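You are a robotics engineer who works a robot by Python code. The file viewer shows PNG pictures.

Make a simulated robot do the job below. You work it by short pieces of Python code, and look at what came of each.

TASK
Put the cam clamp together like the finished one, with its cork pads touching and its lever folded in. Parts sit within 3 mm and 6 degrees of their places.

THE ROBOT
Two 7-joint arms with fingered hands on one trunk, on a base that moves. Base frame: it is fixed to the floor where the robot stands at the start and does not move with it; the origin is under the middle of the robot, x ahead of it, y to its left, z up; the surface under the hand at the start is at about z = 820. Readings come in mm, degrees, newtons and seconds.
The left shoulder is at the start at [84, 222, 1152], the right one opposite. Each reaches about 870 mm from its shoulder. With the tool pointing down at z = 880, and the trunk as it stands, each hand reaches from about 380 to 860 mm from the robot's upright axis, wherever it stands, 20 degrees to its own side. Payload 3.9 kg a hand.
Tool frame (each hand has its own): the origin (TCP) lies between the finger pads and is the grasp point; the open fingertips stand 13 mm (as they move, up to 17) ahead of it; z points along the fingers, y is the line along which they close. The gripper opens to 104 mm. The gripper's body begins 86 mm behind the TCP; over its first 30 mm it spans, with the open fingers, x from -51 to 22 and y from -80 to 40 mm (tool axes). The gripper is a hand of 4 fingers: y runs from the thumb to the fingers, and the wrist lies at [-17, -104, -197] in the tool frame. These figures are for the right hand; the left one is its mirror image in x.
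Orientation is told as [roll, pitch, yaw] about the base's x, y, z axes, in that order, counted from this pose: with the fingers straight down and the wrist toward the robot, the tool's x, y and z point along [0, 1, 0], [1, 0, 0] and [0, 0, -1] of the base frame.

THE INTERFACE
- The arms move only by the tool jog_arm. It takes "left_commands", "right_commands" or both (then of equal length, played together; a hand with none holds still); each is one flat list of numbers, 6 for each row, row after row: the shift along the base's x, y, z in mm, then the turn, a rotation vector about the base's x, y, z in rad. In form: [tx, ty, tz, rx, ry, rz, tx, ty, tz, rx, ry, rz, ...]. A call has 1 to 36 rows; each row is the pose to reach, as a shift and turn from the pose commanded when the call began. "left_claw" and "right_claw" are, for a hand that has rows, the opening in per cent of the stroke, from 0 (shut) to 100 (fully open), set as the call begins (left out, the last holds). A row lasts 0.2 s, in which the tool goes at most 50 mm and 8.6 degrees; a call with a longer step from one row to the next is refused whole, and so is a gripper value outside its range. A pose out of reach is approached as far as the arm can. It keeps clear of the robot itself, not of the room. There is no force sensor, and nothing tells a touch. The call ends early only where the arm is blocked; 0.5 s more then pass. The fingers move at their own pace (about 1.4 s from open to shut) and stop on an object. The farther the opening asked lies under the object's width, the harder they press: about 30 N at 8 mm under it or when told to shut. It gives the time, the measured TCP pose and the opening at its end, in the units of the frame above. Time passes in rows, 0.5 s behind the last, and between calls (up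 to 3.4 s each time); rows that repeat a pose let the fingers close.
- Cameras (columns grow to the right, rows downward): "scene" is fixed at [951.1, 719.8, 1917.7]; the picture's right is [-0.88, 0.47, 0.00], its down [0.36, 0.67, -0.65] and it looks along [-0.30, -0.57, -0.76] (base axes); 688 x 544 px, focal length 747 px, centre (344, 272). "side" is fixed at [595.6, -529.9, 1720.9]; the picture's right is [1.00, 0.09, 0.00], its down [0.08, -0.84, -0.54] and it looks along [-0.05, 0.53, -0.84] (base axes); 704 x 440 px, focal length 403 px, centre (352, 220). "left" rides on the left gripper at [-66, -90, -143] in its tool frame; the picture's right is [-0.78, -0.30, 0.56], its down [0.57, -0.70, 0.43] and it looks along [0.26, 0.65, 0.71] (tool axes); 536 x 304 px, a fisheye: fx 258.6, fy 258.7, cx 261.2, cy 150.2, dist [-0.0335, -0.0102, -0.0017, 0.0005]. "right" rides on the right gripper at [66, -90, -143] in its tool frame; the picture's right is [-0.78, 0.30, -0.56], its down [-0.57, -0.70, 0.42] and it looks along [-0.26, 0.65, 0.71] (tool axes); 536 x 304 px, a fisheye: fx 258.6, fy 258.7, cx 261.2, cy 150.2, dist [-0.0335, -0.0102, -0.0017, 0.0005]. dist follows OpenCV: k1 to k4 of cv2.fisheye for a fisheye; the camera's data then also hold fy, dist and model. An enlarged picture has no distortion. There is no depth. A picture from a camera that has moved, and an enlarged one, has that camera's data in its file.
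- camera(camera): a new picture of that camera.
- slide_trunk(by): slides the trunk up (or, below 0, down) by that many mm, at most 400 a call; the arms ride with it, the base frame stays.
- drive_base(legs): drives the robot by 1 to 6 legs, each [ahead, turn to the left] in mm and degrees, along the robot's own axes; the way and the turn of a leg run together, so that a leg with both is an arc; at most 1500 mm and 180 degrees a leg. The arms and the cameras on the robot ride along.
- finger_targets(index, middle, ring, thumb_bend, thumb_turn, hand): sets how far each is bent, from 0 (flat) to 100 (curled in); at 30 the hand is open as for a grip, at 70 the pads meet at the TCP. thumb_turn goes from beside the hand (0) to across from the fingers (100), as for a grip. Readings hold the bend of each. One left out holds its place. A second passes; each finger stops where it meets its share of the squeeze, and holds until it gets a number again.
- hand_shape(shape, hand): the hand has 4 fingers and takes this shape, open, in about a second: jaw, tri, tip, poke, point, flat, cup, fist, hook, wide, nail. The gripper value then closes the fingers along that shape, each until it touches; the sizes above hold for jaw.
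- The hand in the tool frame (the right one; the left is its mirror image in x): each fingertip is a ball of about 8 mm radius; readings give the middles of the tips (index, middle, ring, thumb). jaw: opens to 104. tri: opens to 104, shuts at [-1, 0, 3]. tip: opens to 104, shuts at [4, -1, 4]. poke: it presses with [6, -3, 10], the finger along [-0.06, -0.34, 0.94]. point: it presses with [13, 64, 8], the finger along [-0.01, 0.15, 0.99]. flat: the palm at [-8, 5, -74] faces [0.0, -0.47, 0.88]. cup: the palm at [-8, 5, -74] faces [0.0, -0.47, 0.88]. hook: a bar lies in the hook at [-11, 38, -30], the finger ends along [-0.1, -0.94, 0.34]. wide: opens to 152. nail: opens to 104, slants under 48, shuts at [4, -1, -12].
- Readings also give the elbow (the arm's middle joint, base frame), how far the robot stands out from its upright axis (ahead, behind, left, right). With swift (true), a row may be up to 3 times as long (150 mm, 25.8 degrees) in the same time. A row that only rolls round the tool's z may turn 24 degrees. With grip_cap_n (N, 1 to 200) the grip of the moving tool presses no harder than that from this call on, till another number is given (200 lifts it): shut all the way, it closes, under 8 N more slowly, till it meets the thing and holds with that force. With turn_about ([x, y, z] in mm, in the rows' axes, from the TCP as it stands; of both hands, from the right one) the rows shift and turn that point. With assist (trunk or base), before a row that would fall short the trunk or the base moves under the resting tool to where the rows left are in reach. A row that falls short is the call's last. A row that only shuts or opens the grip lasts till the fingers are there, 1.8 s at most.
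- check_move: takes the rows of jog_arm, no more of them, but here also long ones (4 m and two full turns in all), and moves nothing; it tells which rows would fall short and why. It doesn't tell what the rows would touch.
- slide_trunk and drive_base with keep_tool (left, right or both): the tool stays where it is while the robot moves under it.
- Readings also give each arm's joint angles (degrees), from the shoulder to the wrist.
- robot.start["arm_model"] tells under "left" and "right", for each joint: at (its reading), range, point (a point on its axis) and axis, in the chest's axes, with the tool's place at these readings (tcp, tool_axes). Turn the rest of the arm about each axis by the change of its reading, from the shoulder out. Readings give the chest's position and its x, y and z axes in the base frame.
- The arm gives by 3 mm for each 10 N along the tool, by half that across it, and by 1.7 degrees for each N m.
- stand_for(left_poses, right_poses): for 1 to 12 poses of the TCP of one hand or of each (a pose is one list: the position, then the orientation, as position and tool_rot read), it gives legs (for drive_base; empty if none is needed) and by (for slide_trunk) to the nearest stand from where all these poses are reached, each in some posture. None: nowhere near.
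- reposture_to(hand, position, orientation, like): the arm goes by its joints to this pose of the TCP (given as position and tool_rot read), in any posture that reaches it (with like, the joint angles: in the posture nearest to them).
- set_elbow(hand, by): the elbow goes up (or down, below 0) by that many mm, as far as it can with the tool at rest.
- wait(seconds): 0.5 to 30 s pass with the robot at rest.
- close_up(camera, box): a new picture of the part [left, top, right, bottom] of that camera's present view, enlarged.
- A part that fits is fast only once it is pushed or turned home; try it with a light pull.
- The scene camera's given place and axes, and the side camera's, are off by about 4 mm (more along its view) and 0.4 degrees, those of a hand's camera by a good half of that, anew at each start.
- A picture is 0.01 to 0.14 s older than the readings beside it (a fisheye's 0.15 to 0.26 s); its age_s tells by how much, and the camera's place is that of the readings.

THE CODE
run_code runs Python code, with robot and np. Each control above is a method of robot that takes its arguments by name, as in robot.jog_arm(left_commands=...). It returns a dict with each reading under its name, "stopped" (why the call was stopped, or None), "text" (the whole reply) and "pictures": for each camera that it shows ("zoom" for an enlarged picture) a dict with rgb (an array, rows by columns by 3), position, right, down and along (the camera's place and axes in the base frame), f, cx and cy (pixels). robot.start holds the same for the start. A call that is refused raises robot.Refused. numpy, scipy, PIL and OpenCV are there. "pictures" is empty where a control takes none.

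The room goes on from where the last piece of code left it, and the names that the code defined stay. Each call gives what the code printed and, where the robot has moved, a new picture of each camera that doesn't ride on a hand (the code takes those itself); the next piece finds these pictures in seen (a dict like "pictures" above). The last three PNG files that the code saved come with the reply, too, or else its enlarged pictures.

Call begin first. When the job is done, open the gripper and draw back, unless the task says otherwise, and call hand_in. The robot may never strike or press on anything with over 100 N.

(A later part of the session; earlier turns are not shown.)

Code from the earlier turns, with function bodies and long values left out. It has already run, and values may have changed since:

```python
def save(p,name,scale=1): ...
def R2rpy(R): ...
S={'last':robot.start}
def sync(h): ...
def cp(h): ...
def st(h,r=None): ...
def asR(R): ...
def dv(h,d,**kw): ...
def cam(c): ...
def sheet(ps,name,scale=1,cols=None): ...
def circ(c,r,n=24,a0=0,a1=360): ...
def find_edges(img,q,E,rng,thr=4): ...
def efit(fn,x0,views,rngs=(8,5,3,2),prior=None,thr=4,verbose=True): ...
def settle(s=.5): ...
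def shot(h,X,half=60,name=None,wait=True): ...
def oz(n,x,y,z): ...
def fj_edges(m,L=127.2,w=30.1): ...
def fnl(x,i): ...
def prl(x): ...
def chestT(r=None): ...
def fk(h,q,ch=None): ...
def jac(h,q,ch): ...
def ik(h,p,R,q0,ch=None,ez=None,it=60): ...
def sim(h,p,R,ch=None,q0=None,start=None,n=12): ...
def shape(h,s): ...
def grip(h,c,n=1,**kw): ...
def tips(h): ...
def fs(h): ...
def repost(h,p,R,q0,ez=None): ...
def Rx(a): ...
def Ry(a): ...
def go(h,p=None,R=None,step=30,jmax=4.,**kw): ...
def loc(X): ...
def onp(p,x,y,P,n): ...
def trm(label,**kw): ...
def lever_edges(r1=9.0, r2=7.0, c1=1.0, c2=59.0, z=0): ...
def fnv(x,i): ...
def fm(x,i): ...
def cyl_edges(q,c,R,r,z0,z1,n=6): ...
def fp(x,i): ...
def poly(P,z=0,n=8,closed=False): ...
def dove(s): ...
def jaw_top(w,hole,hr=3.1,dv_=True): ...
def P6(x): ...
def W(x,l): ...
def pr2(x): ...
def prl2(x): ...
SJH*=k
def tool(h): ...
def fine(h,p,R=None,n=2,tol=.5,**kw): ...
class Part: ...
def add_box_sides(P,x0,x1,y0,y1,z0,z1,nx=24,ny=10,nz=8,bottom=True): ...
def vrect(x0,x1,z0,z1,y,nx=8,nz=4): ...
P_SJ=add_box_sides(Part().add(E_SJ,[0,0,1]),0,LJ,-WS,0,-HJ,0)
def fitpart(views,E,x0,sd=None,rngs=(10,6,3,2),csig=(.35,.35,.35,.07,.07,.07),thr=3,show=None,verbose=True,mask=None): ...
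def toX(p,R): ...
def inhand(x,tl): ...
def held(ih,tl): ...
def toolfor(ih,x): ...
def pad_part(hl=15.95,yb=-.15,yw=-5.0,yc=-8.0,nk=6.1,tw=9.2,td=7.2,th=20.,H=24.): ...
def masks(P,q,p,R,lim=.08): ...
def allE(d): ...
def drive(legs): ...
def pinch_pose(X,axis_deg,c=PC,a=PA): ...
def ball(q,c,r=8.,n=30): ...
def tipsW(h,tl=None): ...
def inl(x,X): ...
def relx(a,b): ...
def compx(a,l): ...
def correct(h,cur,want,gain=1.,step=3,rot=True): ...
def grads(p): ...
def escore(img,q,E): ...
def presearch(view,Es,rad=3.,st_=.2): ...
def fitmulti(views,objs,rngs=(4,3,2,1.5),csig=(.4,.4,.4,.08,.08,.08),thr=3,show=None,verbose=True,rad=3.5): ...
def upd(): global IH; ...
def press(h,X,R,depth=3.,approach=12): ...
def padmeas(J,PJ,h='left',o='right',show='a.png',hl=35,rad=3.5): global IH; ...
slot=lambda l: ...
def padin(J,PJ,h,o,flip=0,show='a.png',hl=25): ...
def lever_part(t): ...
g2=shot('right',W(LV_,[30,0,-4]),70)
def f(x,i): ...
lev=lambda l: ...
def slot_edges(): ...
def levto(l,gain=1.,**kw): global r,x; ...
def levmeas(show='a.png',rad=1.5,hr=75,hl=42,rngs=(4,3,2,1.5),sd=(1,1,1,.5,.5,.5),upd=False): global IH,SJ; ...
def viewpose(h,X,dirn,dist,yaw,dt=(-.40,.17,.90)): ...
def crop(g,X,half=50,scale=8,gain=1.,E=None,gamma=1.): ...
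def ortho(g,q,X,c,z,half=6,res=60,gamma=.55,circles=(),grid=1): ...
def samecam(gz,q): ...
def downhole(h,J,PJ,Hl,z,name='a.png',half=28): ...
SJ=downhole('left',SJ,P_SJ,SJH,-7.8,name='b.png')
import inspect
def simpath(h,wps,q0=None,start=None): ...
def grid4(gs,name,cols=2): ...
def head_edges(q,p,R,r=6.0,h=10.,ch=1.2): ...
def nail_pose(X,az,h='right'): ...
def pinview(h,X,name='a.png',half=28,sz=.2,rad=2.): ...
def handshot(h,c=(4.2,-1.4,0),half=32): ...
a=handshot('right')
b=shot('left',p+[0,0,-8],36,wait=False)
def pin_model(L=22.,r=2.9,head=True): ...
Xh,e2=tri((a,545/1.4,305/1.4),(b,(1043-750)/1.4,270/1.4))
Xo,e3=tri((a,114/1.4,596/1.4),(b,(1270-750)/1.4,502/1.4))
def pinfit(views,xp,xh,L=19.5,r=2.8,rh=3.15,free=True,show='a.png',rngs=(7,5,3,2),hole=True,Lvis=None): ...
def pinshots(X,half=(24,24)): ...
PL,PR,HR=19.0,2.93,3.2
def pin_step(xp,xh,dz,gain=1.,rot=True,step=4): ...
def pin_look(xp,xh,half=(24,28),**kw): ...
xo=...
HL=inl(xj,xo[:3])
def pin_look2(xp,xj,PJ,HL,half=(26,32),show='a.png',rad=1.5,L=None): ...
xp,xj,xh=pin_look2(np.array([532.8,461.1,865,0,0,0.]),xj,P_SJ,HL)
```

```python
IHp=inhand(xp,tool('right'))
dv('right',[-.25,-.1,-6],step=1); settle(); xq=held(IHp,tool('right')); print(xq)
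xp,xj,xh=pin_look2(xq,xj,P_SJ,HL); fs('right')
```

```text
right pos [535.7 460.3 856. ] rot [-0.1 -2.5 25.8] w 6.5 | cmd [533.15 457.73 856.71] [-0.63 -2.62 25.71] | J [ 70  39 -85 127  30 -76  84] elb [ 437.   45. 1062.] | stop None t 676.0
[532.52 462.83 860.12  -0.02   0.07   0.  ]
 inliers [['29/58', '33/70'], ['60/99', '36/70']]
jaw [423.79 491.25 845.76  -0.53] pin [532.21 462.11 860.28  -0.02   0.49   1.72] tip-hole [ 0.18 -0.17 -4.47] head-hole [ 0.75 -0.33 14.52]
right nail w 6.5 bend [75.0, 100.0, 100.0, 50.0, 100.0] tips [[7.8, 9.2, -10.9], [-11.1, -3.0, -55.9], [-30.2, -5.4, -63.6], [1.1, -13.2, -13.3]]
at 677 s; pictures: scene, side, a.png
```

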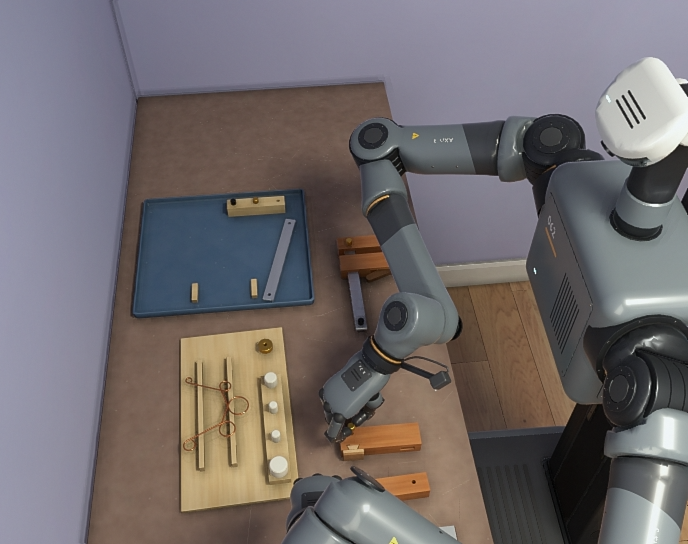

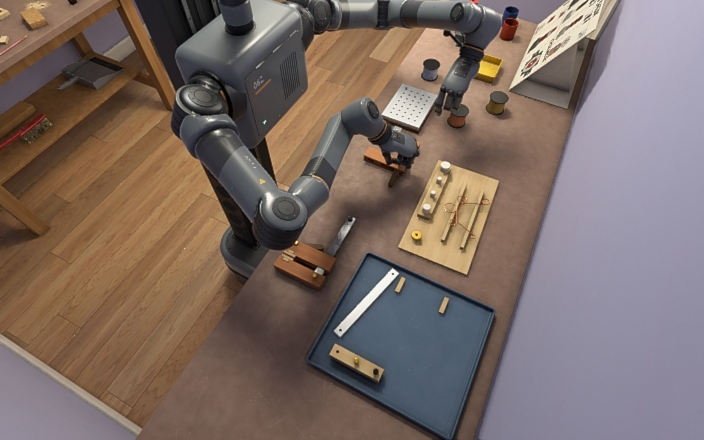

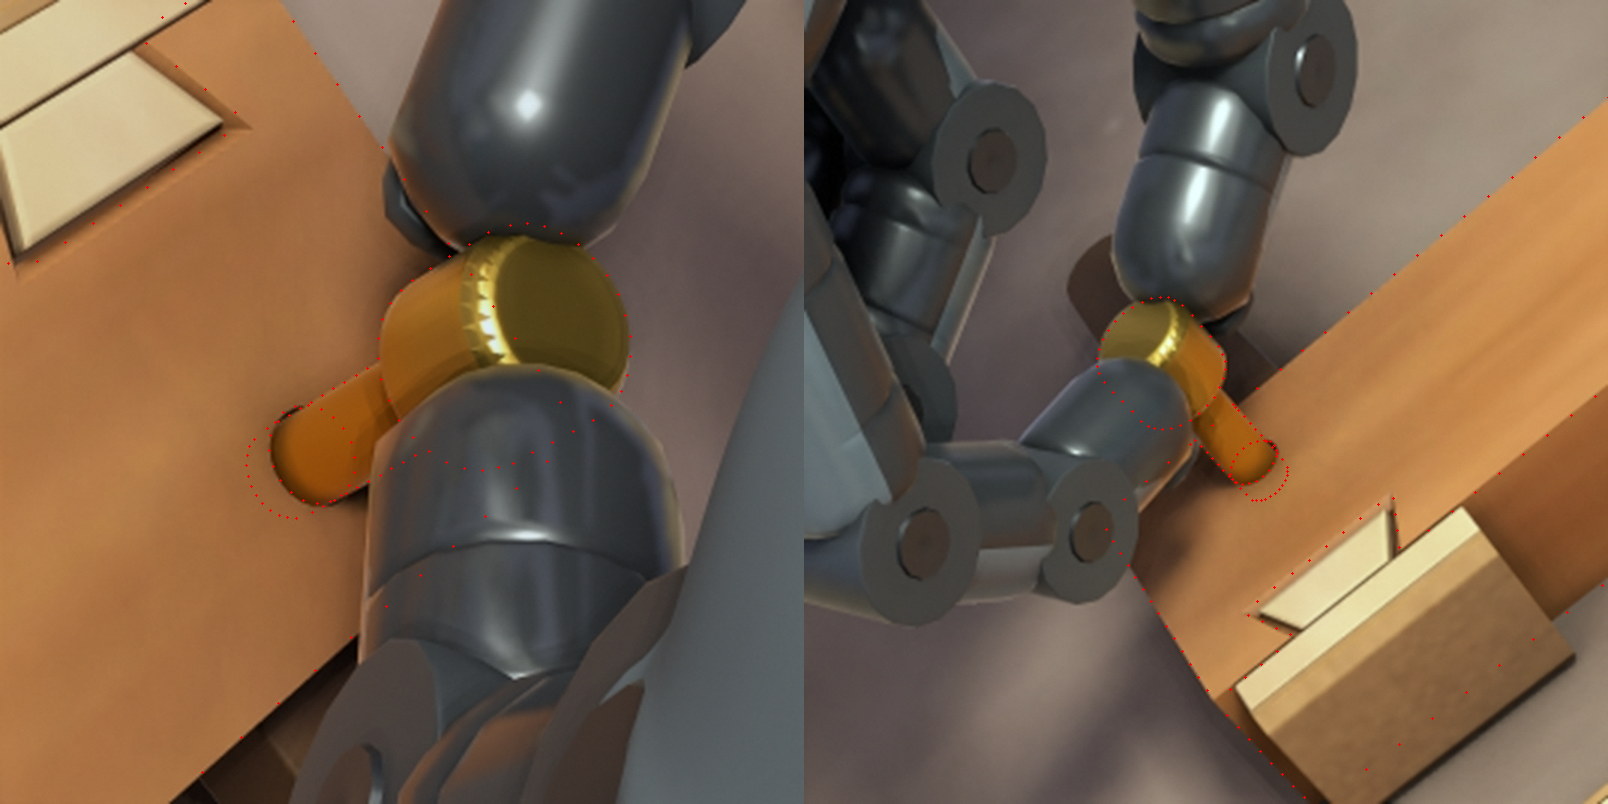

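```python
IHp=inhand(xp,tool('right'))
dv('right',[-.7,.2,-6],step=1); settle(); xq=held(IHp,tool('right')); print(xq)
xp,xj,xh=pin_look2(xq,xj,P_SJ,HL); fs('right')
```

```text
right pos [535.05 460.57 849.4 ] rot [-0.1 -2.5 25.8] w 6.5 | cmd [532.45 457.93 850.71] [-0.63 -2.62 25.71] | J [ 69  39 -86 127  28 -75  85] elb [ 439.   48. 1064.] | stop None t 678.6
[530.59 461.8  853.35  -0.03   0.44   1.77]
 inliers [['22/62', '21/70'], ['50/101', '23/70']]
jaw [423.58 491.56 845.78  -1.13] pin [530.93 461.68 853.81  -0.03  -0.65   1.67] tip-hole [ -0.56  -0.16 -10.96] head-hole [-0.01  0.06  8.03]
right nail w 6.5 bend [75.0, 100.0, 100.0, 50.0, 100.0] tips [[7.8, 9.2, -10.9], [-11.1, -3.0, -55.9], [-30.2, -5.4, -63.6], [1.1, -13.2, -13.3]]
at 680 s; pictures: scene, side, a.png
```

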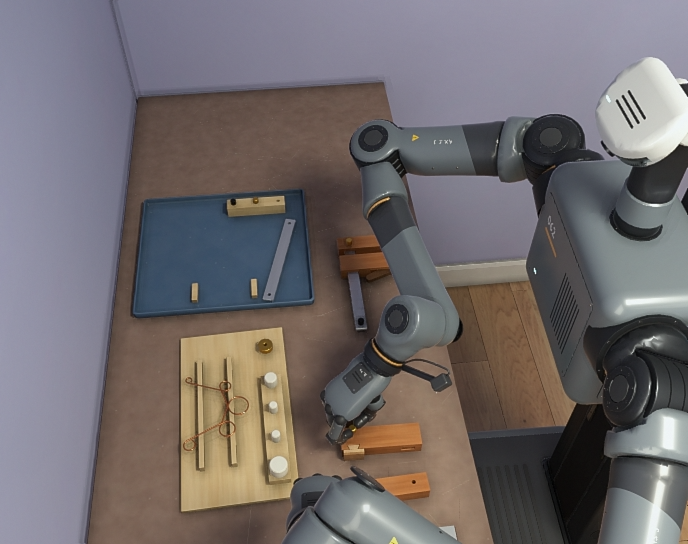

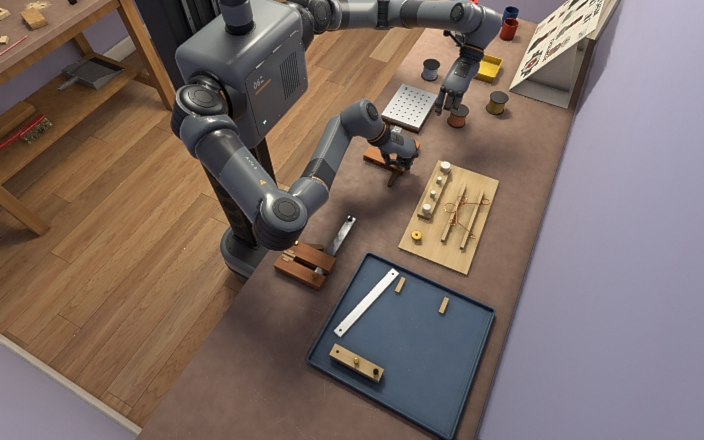

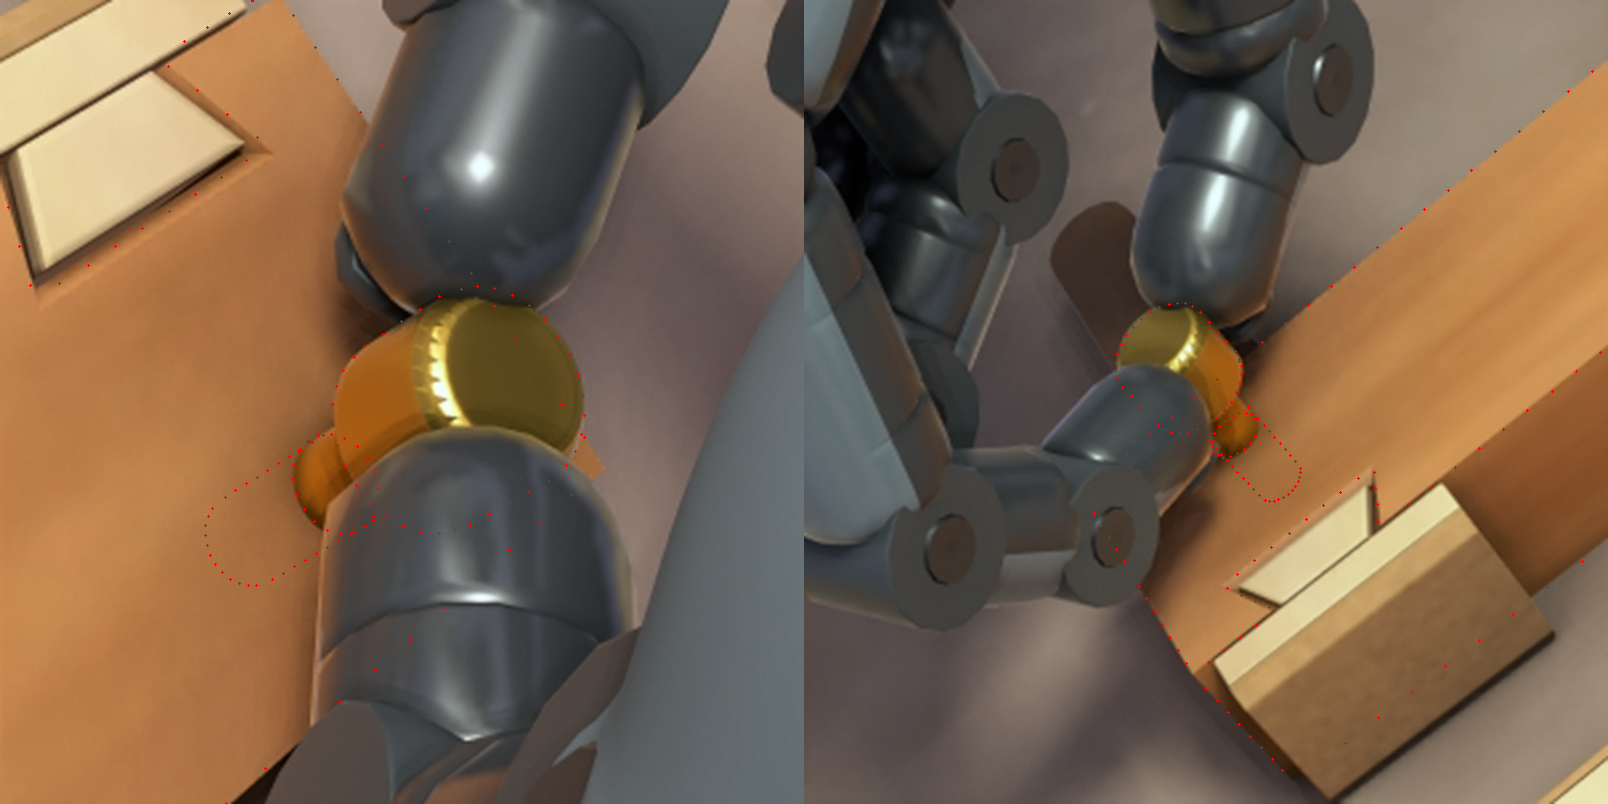

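```python
IHp=inhand(xp,tool('right'))
dv('right',[0,0,-8],step=1); settle(); xq=held(IHp,tool('right')); print(xq)
xp,xj,xh=pin_look2(xq,xj,P_SJ,HL); fs('right')
```

```text
right pos [534.71 459.03 839.6 ] rot [-0.2 -2.6 25.7] w 6.5 | cmd [532.45 457.93 842.71] [-0.63 -2.62 25.71] | J [ 68  38 -87 126  27 -75  85] elb [ 438.   48. 1058.] | stop None t 681.5
[531.08 460.38 845.08  -0.09  -0.7    1.59]
 inliers [['14/60', '21/70'], ['53/104', '21/70']]
jaw [423.89 489.96 845.37  -0.89] pin [531.62 460.17 845.58  -0.09  -1.96  -0.18] tip-hole [  0.31  -0.96 -18.78] head-hole [ 0.25 -0.31  0.21]
right nail w 6.5 bend [75.0, 100.0, 100.0, 50.0, 100.0] tips [[7.8, 9.2, -10.9], [-11.1, -3.0, -55.9], [-30.2, -5.4, -63.6], [1.1, -13.2, -13.3]]
at 683 s; pictures: scene, side, a.png
```

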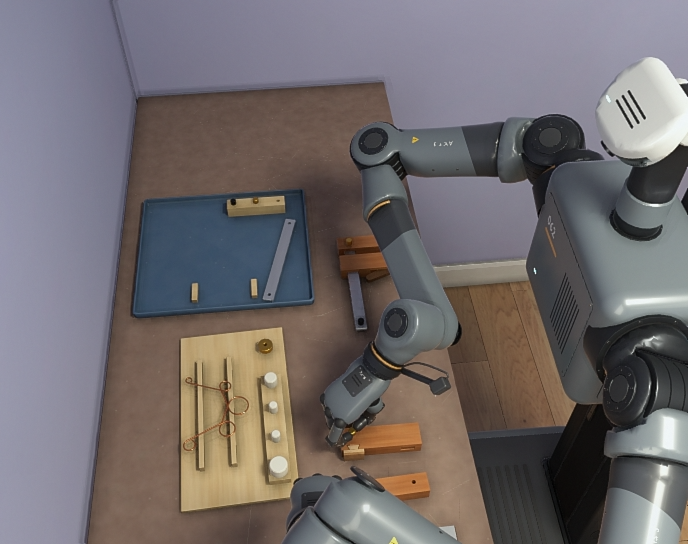

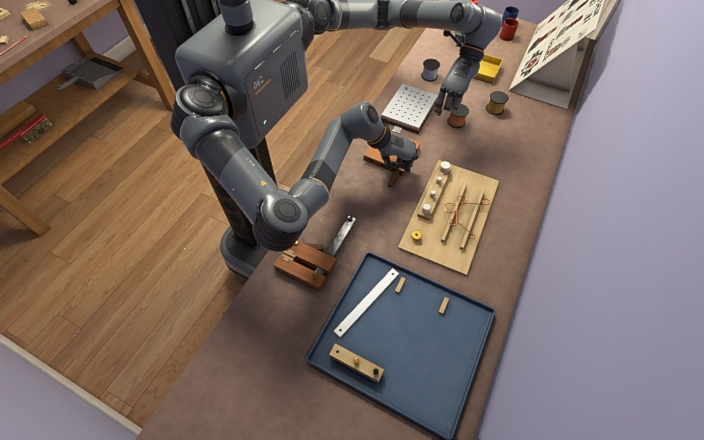

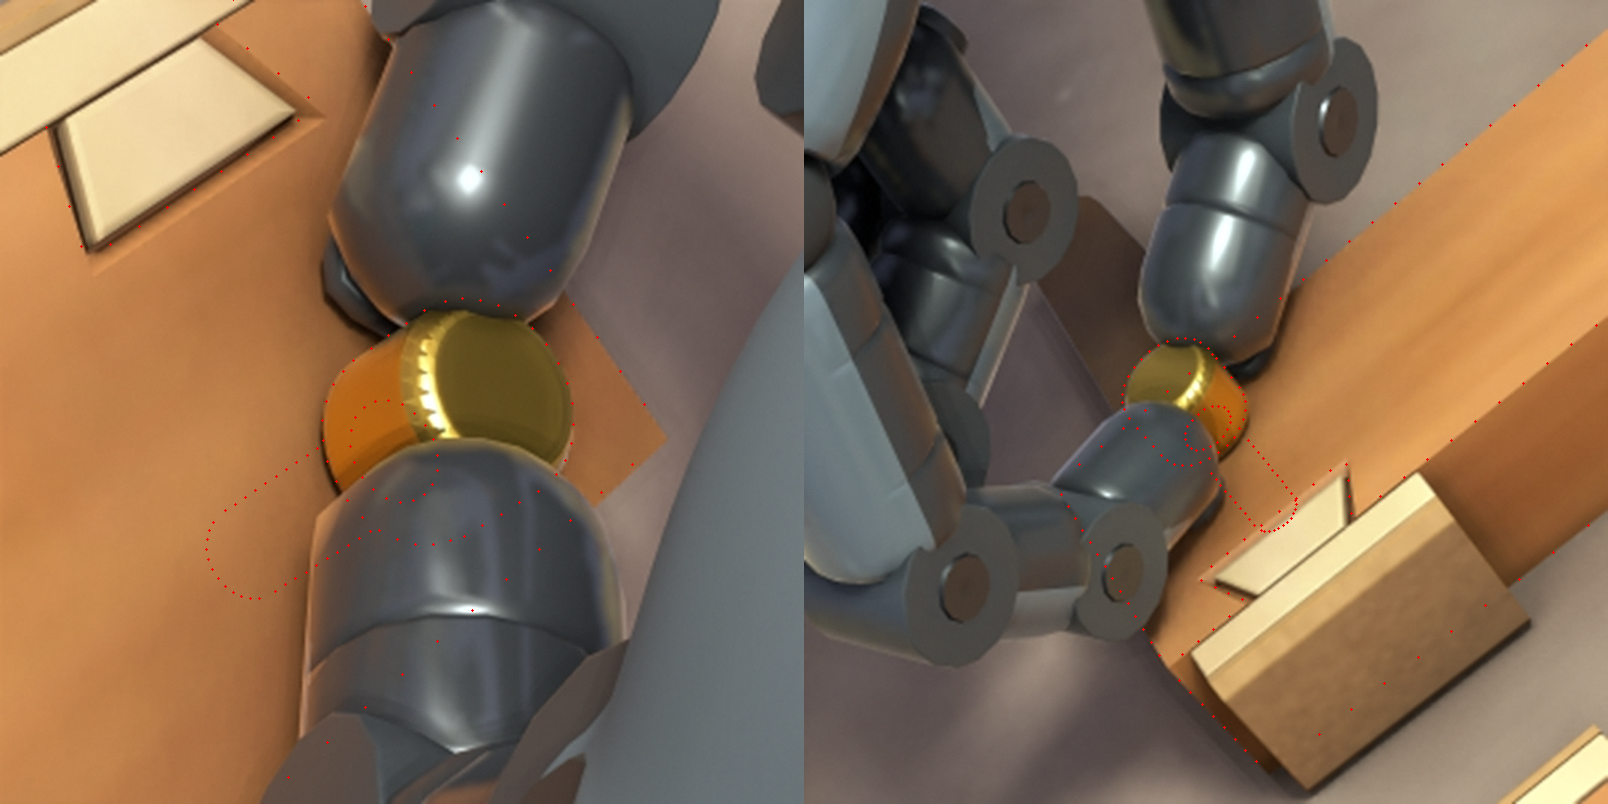

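```python
dv('right',[0,0,.7],step=1,quiet=True); grip('right',24,n=4,grip_cap_n=5); fs('right'); dv('right',[0,0,25],step=5); dv('right',[0,0,45],step=15)
SJ=np.array(xj); SJ[2]=844.9
vv=pinshots(W(SJ,SJH)+[0,0,5],(30,40))
xj,xp=fitmulti(vv,[(P_SJ,SJ,[2,2,.3,1]),(head_edges,[*W(SJ,SJH),0],[2,2,2,.01])],rngs=(7,5,3,2),rad=1.5,show='a.png',thr=2); print(xj,xp,inl(xj,xp[:3]))
```

```text
right nail w 25.2 bend [71.0, 93.0, 95.0, 50.0, 100.0] tips [[9.4, 19.0, -12.4], [-11.1, -3.7, -45.8], [-30.4, -6.7, -53.3], [0.3, -21.7, -13.3]]
right pos [535.48 459.78 867.1 ] rot [-0.6 -2.5 25.8] w 25.2 | cmd [532.45 457.93 868.41] [-0.63 -2.62 25.71] | J [ 70  39 -84 128  31 -77  84] elb [ 442.   48. 1069.] | stop None t 686.1
right pos [534.49 459.05 913.  ] rot [-0.6 -2.5 25.8] w 25.2 | cmd [532.45 457.93 913.41] [-0.63 -2.62 25.71] | J [ 74  40 -78 131  39 -80  82] elb [ 448.   45. 1095.] | stop None t 687.0
 inliers [['36/68', '29/38'], ['73/112', '23/38']]
[423.66 490.32 845.2   -0.56] [531.44 461.63 844.46   0.  ] [108.06 -27.64  -0.74]
at 688 s; pictures: scene, side, a.png
```

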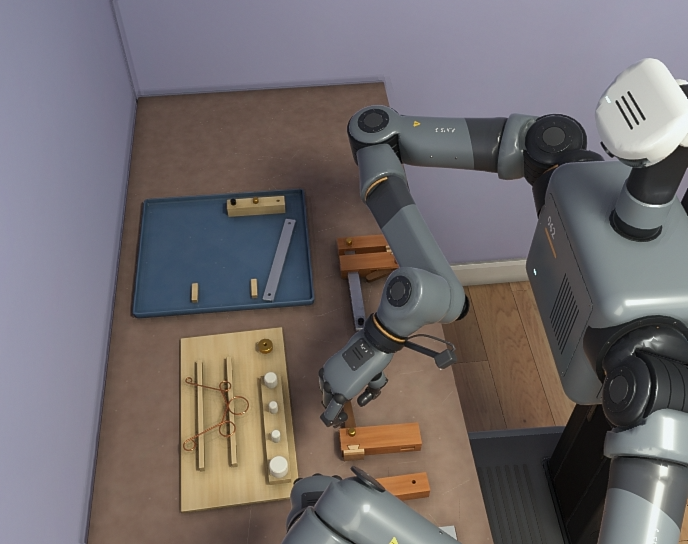

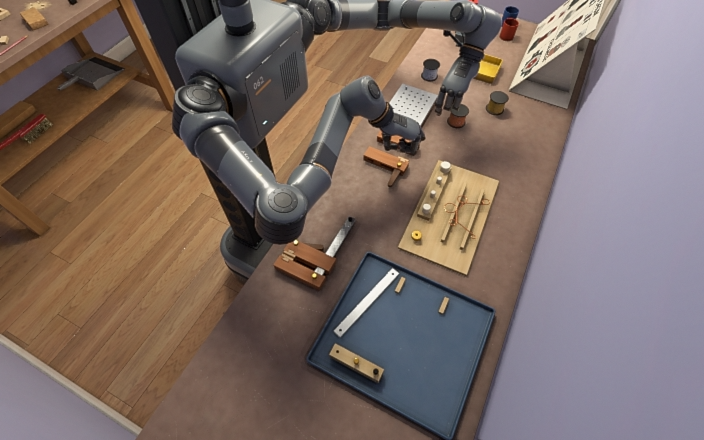

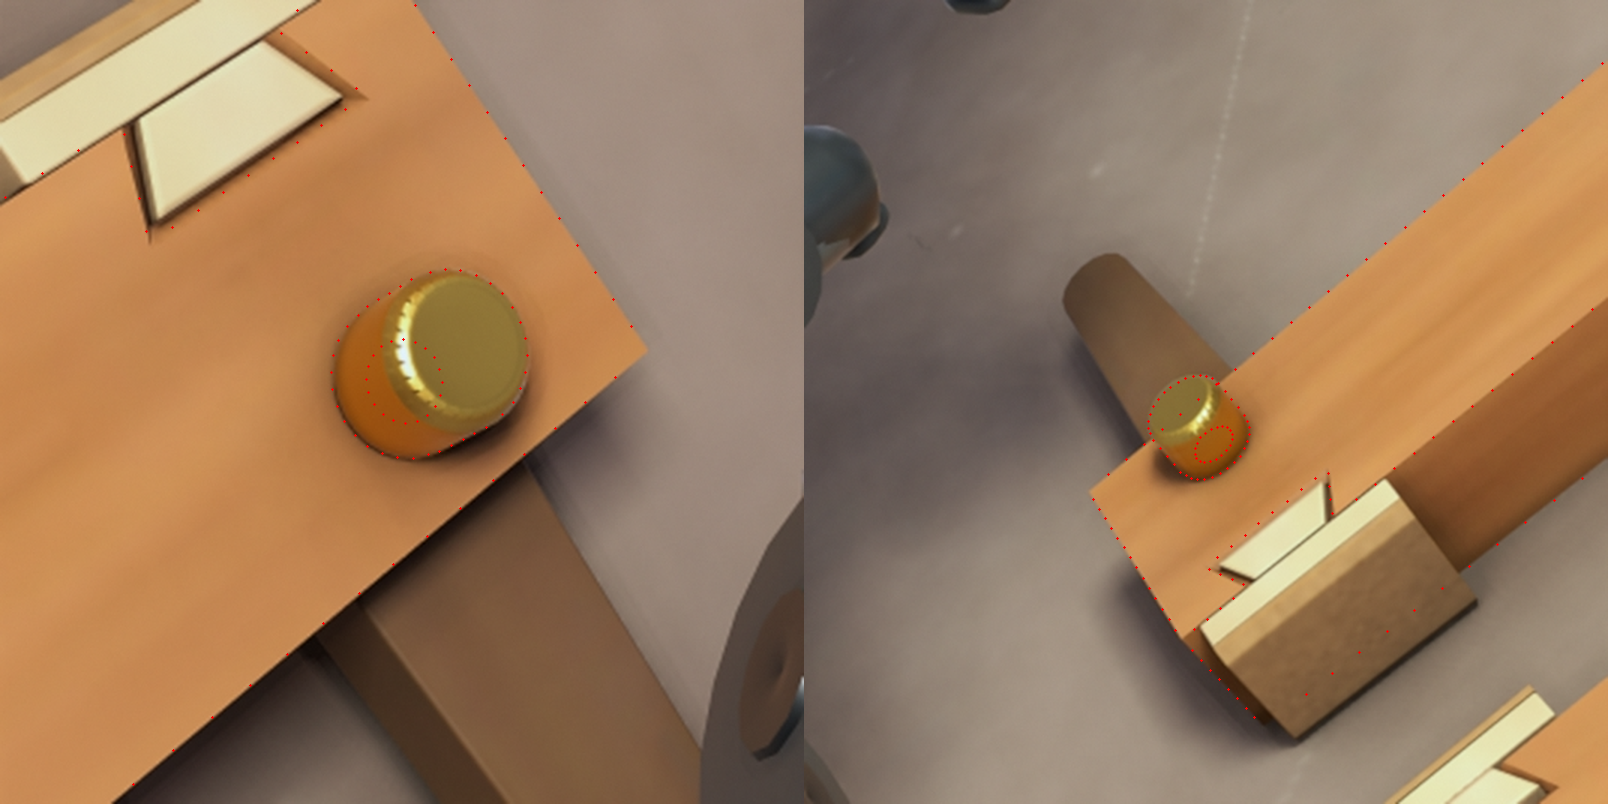

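```python
SJ=np.array(xj); SJ[2]=844.9
grip('right',24,grip_cap_n=200); shape('right','poke'); fs('right')
press('right',W(SJ,SJH)+[0,0,10],[0,0,25],depth=3.)
b=shot('left',W(SJ,SJH)+[0,0,8],34); 
dv('right',[0,0,20],step=5); dv('right',[0,0,40],step=15); c=shot('left',W(SJ,SJH)+[0,0,8],34); sheet([b,c],'a.png',1.3)
```

```text
right poke w 0.0 bend [74.0, 90.0, 91.0, 100.0, 85.0] tips [[6.8, -5.8, -0.3], [-10.3, -2.6, -41.6], [-30.5, -6.7, -47.4], [18.1, 3.4, -34.1]]
right at [535.74 456.26 877.4 ] [ 0.11 -0.28 25.23] want [537.2  457.22 876.9 ]
pressed: tip at [530.62 461.33 855.54] lag [0.71 0.84 3.64]
right poke w 0.0 bend [71.0, 93.0, 95.0, 100.0, 100.0] tips [[6.5, -0.5, 3.3], [-10.4, -3.4, -46.1], [-29.8, -6.5, -53.7], [7.4, -3.1, -40.0]]
right pos [535.48 457.4  883.1 ] rot [ 0.1  0.2 25.3] w 0.0 | cmd [533.74 454.69 883.06] [ 0.  0. 25.] | J [ 72  40 -81 129  38 -78  82] elb [ 444.   45. 1082.] | stop None t 695.6
right pos [535.85 455.72 921.  ] rot [ 0.   0.3 25.2] w 0.0 | cmd [533.74 454.69 923.06] [ 0.  0. 25.] | J [ 75  41 -76 130  44 -81  81] elb [ 446.   46. 1097.] | stop None t 696.7
at 697 s; pictures: scene, side, a.png
```

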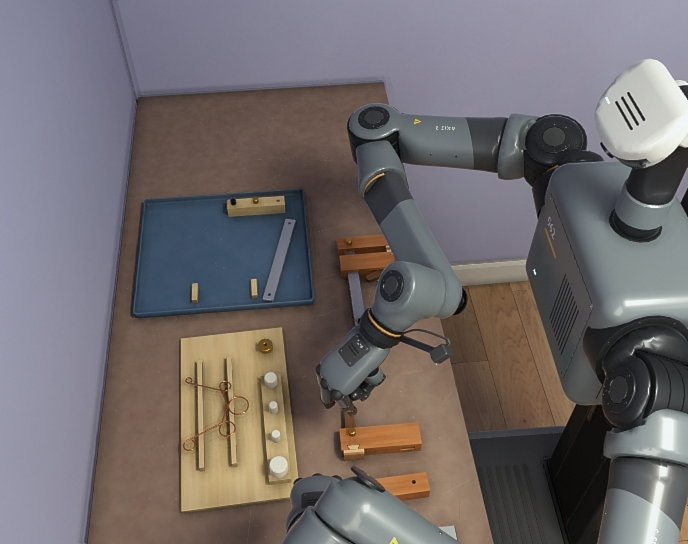

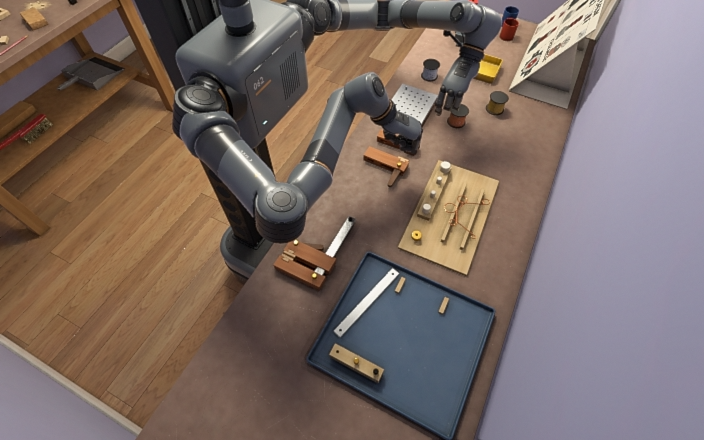

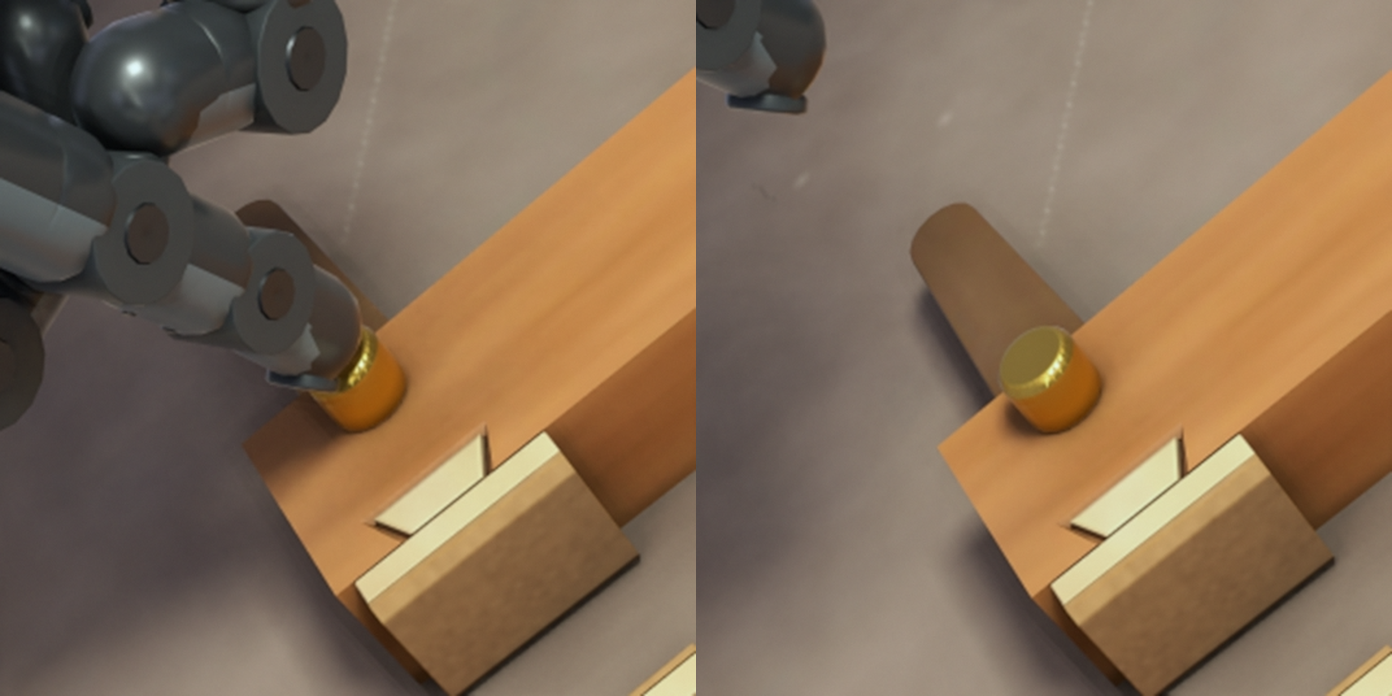

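```python
ch=chestT(); print(ch)
def simpath2(h,wps,du=0,dv_=0,dz=0):
    q=None; d=np.array([du,dv_,dz],float); s=(cp(h)[0],cp(h)[1])
    for p,R in wps:
        Q,e,pts=sim(h,np.array(p,float)-d,asR(R),q0=q,start=s,n=14); q=Q[-1]; s=(np.array(p,float)-d,asR(R))
        print(' ',p,R if not isinstance(R,np.ndarray) else R2rpy(R),'q',q.round(),'min|q6|',np.abs(Q[:,5]).min().round(),'err',round(e,1),'elb',(pts[3]+d).round())
for du,dz in ((-65,0),(-65,60),(-90,40)):
    print(du,dz)
    simpath2('right',[((600,300,950),[0,0,0]),((630,62,930),[0,0,-31]),((630,62,820),[0,0,-31]),((630,62,900),[0,0,-31]),((560,300,900),[0,0,-16]),((446,345,900),[0,0,-16]),((446,345,824),[0,0,-16]),((446,425,824),[0,0,-16])],du,0,dz)
    simpath2('left',[((480,560,930),[0,0,-90]),((470,480,850),[0,0,-90])],du,0,dz)
```

```text
(array([  95.19,  377.45, 1116.9 ]), array([[ 1.  ,  0.02,  0.  ],
       [-0.02,  1.  ,  0.  ],
       [-0.  , -0.  ,  1.  ]]))
-65 0
  (600, 300, 950) [0, 0, 0] q [ 72.  59. -68. 122.  51. -80.  80.] min|q6| 80.0 err 0.0 elb [ 337.  -30. 1122.]
  (630, 62, 930) [0, 0, -31] q [ 62.  81. -65. 117.  52. -76.  87.] min|q6| 76.0 err 0.0 elb [ 246. -103. 1143.]
  (630, 62, 820) [0, 0, -31] q [ 53.  75. -72. 112.  39. -68.  94.] min|q6| 68.0 err 0.0 elb [ 254.  -97. 1098.]
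  (630, 62, 900) [0, 0, -31] q [ 59.  80. -67. 117.  49. -74.  89.] min|q6| 68.0 err 0.0 elb [ 247. -102. 1132.]
  (560, 300, 900) [0, 0, -16] q [ 68.  54. -73. 127.  42. -93. 101.] min|q6| 74.0 err 0.0 elb [ 342.  -20. 1092.]
  (446, 345, 900) [0, 0, -16] q [  67.   47.  -76.  142.   41. -109.  116.] min|q6| 93.0 err 0.0 elb [ 357.    8. 1072.]
  (446, 345, 824) [0, 0, -16] q [  63.   45.  -88.  137.   29. -102.  119.] min|q6| 102.0 err 0.0 elb [ 349.    8. 1043.]
  (446, 425, 824) [0, 0, -16] q [  66.   29.  -87.  125.   33. -107.  122.] min|q6| 102.0 err 0.0 elb [ 378.   89. 1027.]
  (480, 560, 930) [0, 0, -90] q [ 21.  64.  -7. 127. 102. -86. -37.] min|q6| 86.0 err 0.0 elb [ 218.  846. 1009.]
  (470, 480, 850) [0, 0, -90] q [ 22.  55. -26. 129.  85. -77. -32.] min|q6| 77.0 err 0.0 elb [233. 817. 969.]
-65 60
  (600, 300, 950) [0, 0, 0] q [ 68.  57. -74. 120.  43. -76.  83.] min|q6| 76.0 err 0.0 elb [ 335.  -29. 1157.]
  (630, 62, 930) [0, 0, -31] q [ 58.  79. -70. 115.  45. -72.  91.] min|q6| 72.0 err 0.0 elb [ 250. -101. 1182.]
  (630, 62, 820) [0, 0, -31] q [ 50.  70. -77. 106.  32. -64.  98.] min|q6| 64.0 err 0.0 elb [ 261.  -89. 1132.]
  (630, 62, 900) [0, 0, -31] q [ 56.  77. -72. 113.  41. -69.  93.] min|q6| 64.0 err 0.0 elb [ 253.  -99. 1170.]
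  (560, 300, 900) [0, 0, -16] q [ 62.  52. -78. 123.  34. -89. 103.] min|q6| 69.0 err 0.0 elb [ 338.  -17. 1122.]
  (446, 345, 900) [0, 0, -16] q [  60.   45.  -83.  138.   29. -105.  116.] min|q6| 89.0 err 0.0 elb [ 345.    7. 1094.]
  (446, 345, 824) [0, 0, -16] q [ 56.  43. -92. 130.  19. -98. 118.] min|q6| 98.0 err 0.0 elb [ 335.   11. 1067.]
  (446, 425, 824) [0, 0, -16] q [  59.   26.  -91.  119.   23. -102.  120.] min|q6| 98.0 err 0.0 elb [ 359.   89. 1047.]
  (480, 560, 930) [0, 0, -90] q [ 16.  61. -12. 126.  95. -82. -42.] min|q6| 82.0 err 0.0 elb [ 202.  842. 1048.]
  (470, 480, 850) [0, 0, -90] q [ 18.  52. -30. 125.  78. -74. -38.] min|q6| 74.0 err 0.0 elb [ 217.  808. 1006.]
-90 40
  (600, 300, 950) [0, 0, 0] q [ 70.  55. -72. 116.  46. -76.  79.] min|q6| 76.0 err 0.0 elb [ 319.  -20. 1145.]
  (630, 62, 930) [0, 0, -31] q [ 61.  76. -69. 110.  48. -73.  87.] min|q6| 73.0 err 0.0 elb [ 240.  -92. 1163.]
  (630, 62, 820) [0, 0, -31] q [ 53.  68. -75. 102.  36. -65.  94.] min|q6| 65.0 err 0.0 elb [ 249.  -81. 1115.]
  (630, 62, 900) [0, 0, -31] q [ 59.  74. -71. 109.  45. -71.  89.] min|q6| 65.0 err 0.0 elb [ 242.  -90. 1151.]
  (560, 300, 900) [0, 0, -16] q [ 65.  51. -76. 120.  38. -88. 100.] min|q6| 71.0 err 0.0 elb [ 320.  -11. 1113.]
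  (446, 345, 900) [0, 0, -16] q [  63.   46.  -80.  136.   34. -103.  114.] min|q6| 88.0 err 0.0 elb [ 326.    7. 1092.]
  (446, 345, 824) [0, 0, -16] q [ 59.  44. -89. 129.  24. -96. 116.] min|q6| 96.0 err 0.0 elb [ 318.   11. 1063.]
  (446, 425, 824) [0, 0, -16] q [  62.   28.  -88.  118.   27. -101.  118.] min|q6| 96.0 err 0.0 elb [ 343.   88. 1046.]
  (480, 560, 930) [0, 0, -90] q [ 22.  60. -13. 121.  97. -85. -42.] min|q6| 85.0 err 0.0 elb [ 202.  835. 1034.]
  (470, 480, 850) [0, 0, -90] q [ 23.  51. -29. 121.  81. -76. -38.] min|q6| 76.0 err 0.0 elb [214. 802. 993.]
at 697 s; pictures: none, as the robot has not moved
```

```python
go('right',(600,330,970),[0,0,10]); go('left',(620,660,975),[0,0,-92])
print(drive([[-90,0]]))
S['last']=robot.slide_trunk(by=25); sync('left'); sync('right'); st('left'); st('right')
shape('right','nail'); grip('right',32,n=3)
go('right',(600,250,970),[0,0,0]); go('right',(680,40,960),[0,0,-20]); settle()
g1=shot('right',[628,62,830],120); save(g1,'a.png',1.5); save(cam('right'),'b.png',1.5)
```

```text
right pos [602.53 330.56 968.4 ] rot [ 0.3  0.2 10.1] w 0.0 | cmd [600. 330. 970.] [ 0.  0. 10.] | J [ 72  61 -66 133  53 -81  78] elb [ 397.  -38. 1132.] | stop None t 698.9
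left pos [623.19 658.63 974.  ] rot [ -0.1   0.  -92. ] w 36.3 | cmd [620. 660. 975.] [  0.   0. -92.] | J [  33   64   -7  101  107 -100  -53] elb [ 322.  838. 1043.] | stop None t 699.9
None base uv [  3.06 380.74] heading -1.1999999999999993
(array([  3.06, 380.74]), -1.1999999999999993)
left pos [529.25 661.82 999.2 ] rot [  0.    0.1 -92. ] w 36.3 | cmd [529.25 661.82 999.2 ] [  0.    0.1 -92. ] | J [  33   64   -6  101  107 -100  -53] elb [ 230.  838. 1066.] | stop None t 702.3
right pos [510.49 333.34 993.3 ] rot [ 0.2  0.2 10.1] w 0.0 | cmd [510.49 333.34 993.3 ] [ 0.2  0.2 10.1] | J [ 72  60 -66 133  53 -81  78] elb [ 305.  -35. 1158.] | stop None t 702.3
right pos [601.07 252.68 969.1 ] rot [ 0.2 -0.1  0. ] w 33.7 | cmd [600. 250. 970.] [-0.  0. -0.] | J [ 68  64 -67 119  50 -74  74] elb [ 293.  -54. 1149.] | stop None t 707.3
right pos [678.09  38.81 961.5 ] rot [  0.2   0.3 -19.8] w 33.7 | cmd [680.  40. 960.] [  0.   0. -20.] | J [ 63  73 -64  98  56 -66  66] elb [ 254.  -82. 1158.] | stop None t 709.5
at 711 s; pictures: scene, side, a.png, b.png
```

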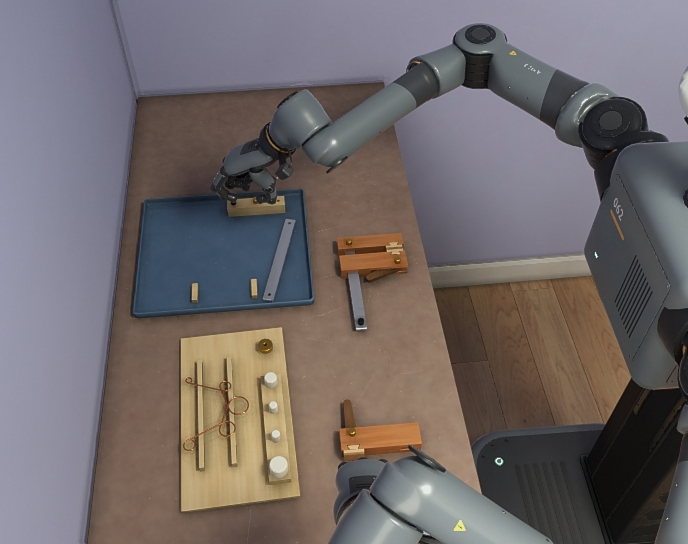

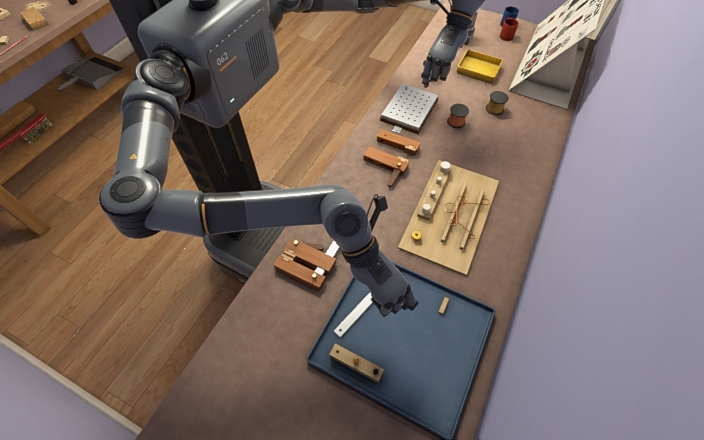

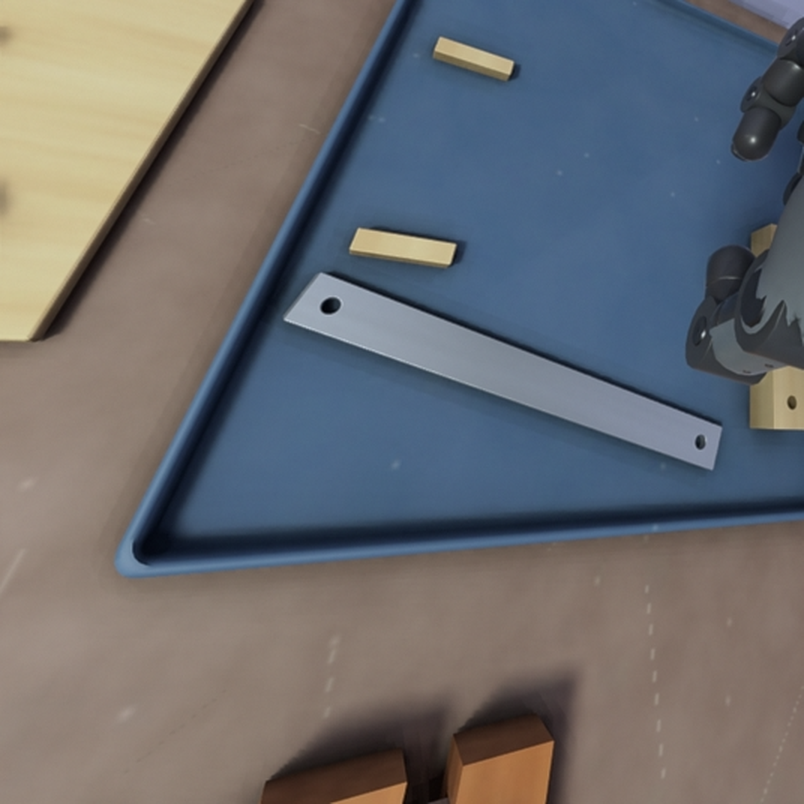

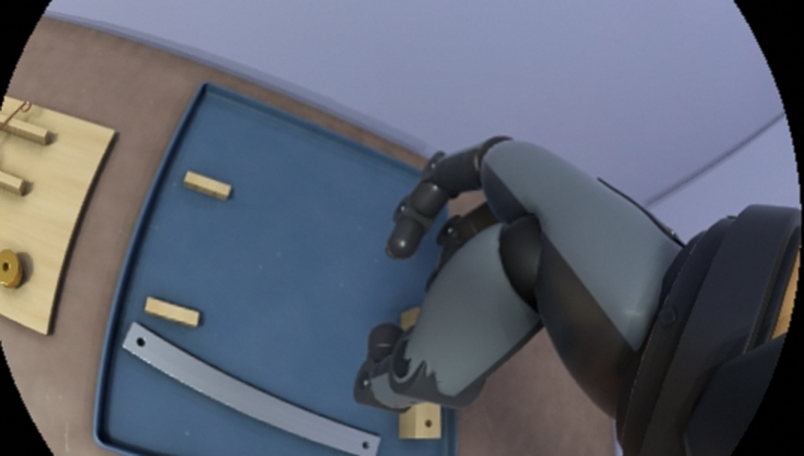

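```python
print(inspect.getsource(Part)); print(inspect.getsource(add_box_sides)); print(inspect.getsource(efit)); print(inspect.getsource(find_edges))
e1=shot('right',[652,155,831],25,wait=False); e2=shot('right',[604,-26,831],25,wait=False)
go('right',(640,120,930),[0,0,-20]); e3=shot('right',[652,155,831],25); g2=shot('right',[628,62,830],115,wait=False)
go('right',(690,-60,930),[0,0,-20]); e4=shot('right',[604,-26,831],25); g3=shot('right',[628,62,830],115,wait=False)
sheet([e1,e2,e3,e4],'a.png',1,2); sheet([g2,g3],'b.png',1,2)
```

```text
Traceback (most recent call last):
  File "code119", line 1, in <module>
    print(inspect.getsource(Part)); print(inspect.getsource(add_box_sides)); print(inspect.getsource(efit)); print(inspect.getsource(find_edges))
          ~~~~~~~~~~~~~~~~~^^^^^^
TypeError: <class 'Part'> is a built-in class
at 711 s; pictures: none, as the robot has not moved
```

```python
e1=shot('right',[652,155,831],25,wait=False); e2=shot('right',[604,-26,831],25,wait=False)
go('right',(640,120,930),[0,0,-20]); e3=shot('right',[652,155,831],25); g2=shot('right',[628,62,830],115,wait=False)
go('right',(690,-60,930),[0,0,-20]); e4=shot('right',[604,-26,831],25); g3=shot('right',[628,62,830],115,wait=False)
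sheet([e1,e2,e3,e4],'a.png',1,2); sheet([g2,g3],'b.png',1,2)
```

```text
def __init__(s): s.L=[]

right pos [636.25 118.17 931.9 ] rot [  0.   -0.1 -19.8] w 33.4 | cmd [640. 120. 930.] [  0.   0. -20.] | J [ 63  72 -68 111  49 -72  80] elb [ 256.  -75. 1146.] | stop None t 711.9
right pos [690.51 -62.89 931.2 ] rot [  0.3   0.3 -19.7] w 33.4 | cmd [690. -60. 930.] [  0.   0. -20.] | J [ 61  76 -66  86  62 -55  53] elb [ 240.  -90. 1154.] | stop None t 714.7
at 715 s; pictures: scene, side, a.png, b.png
```

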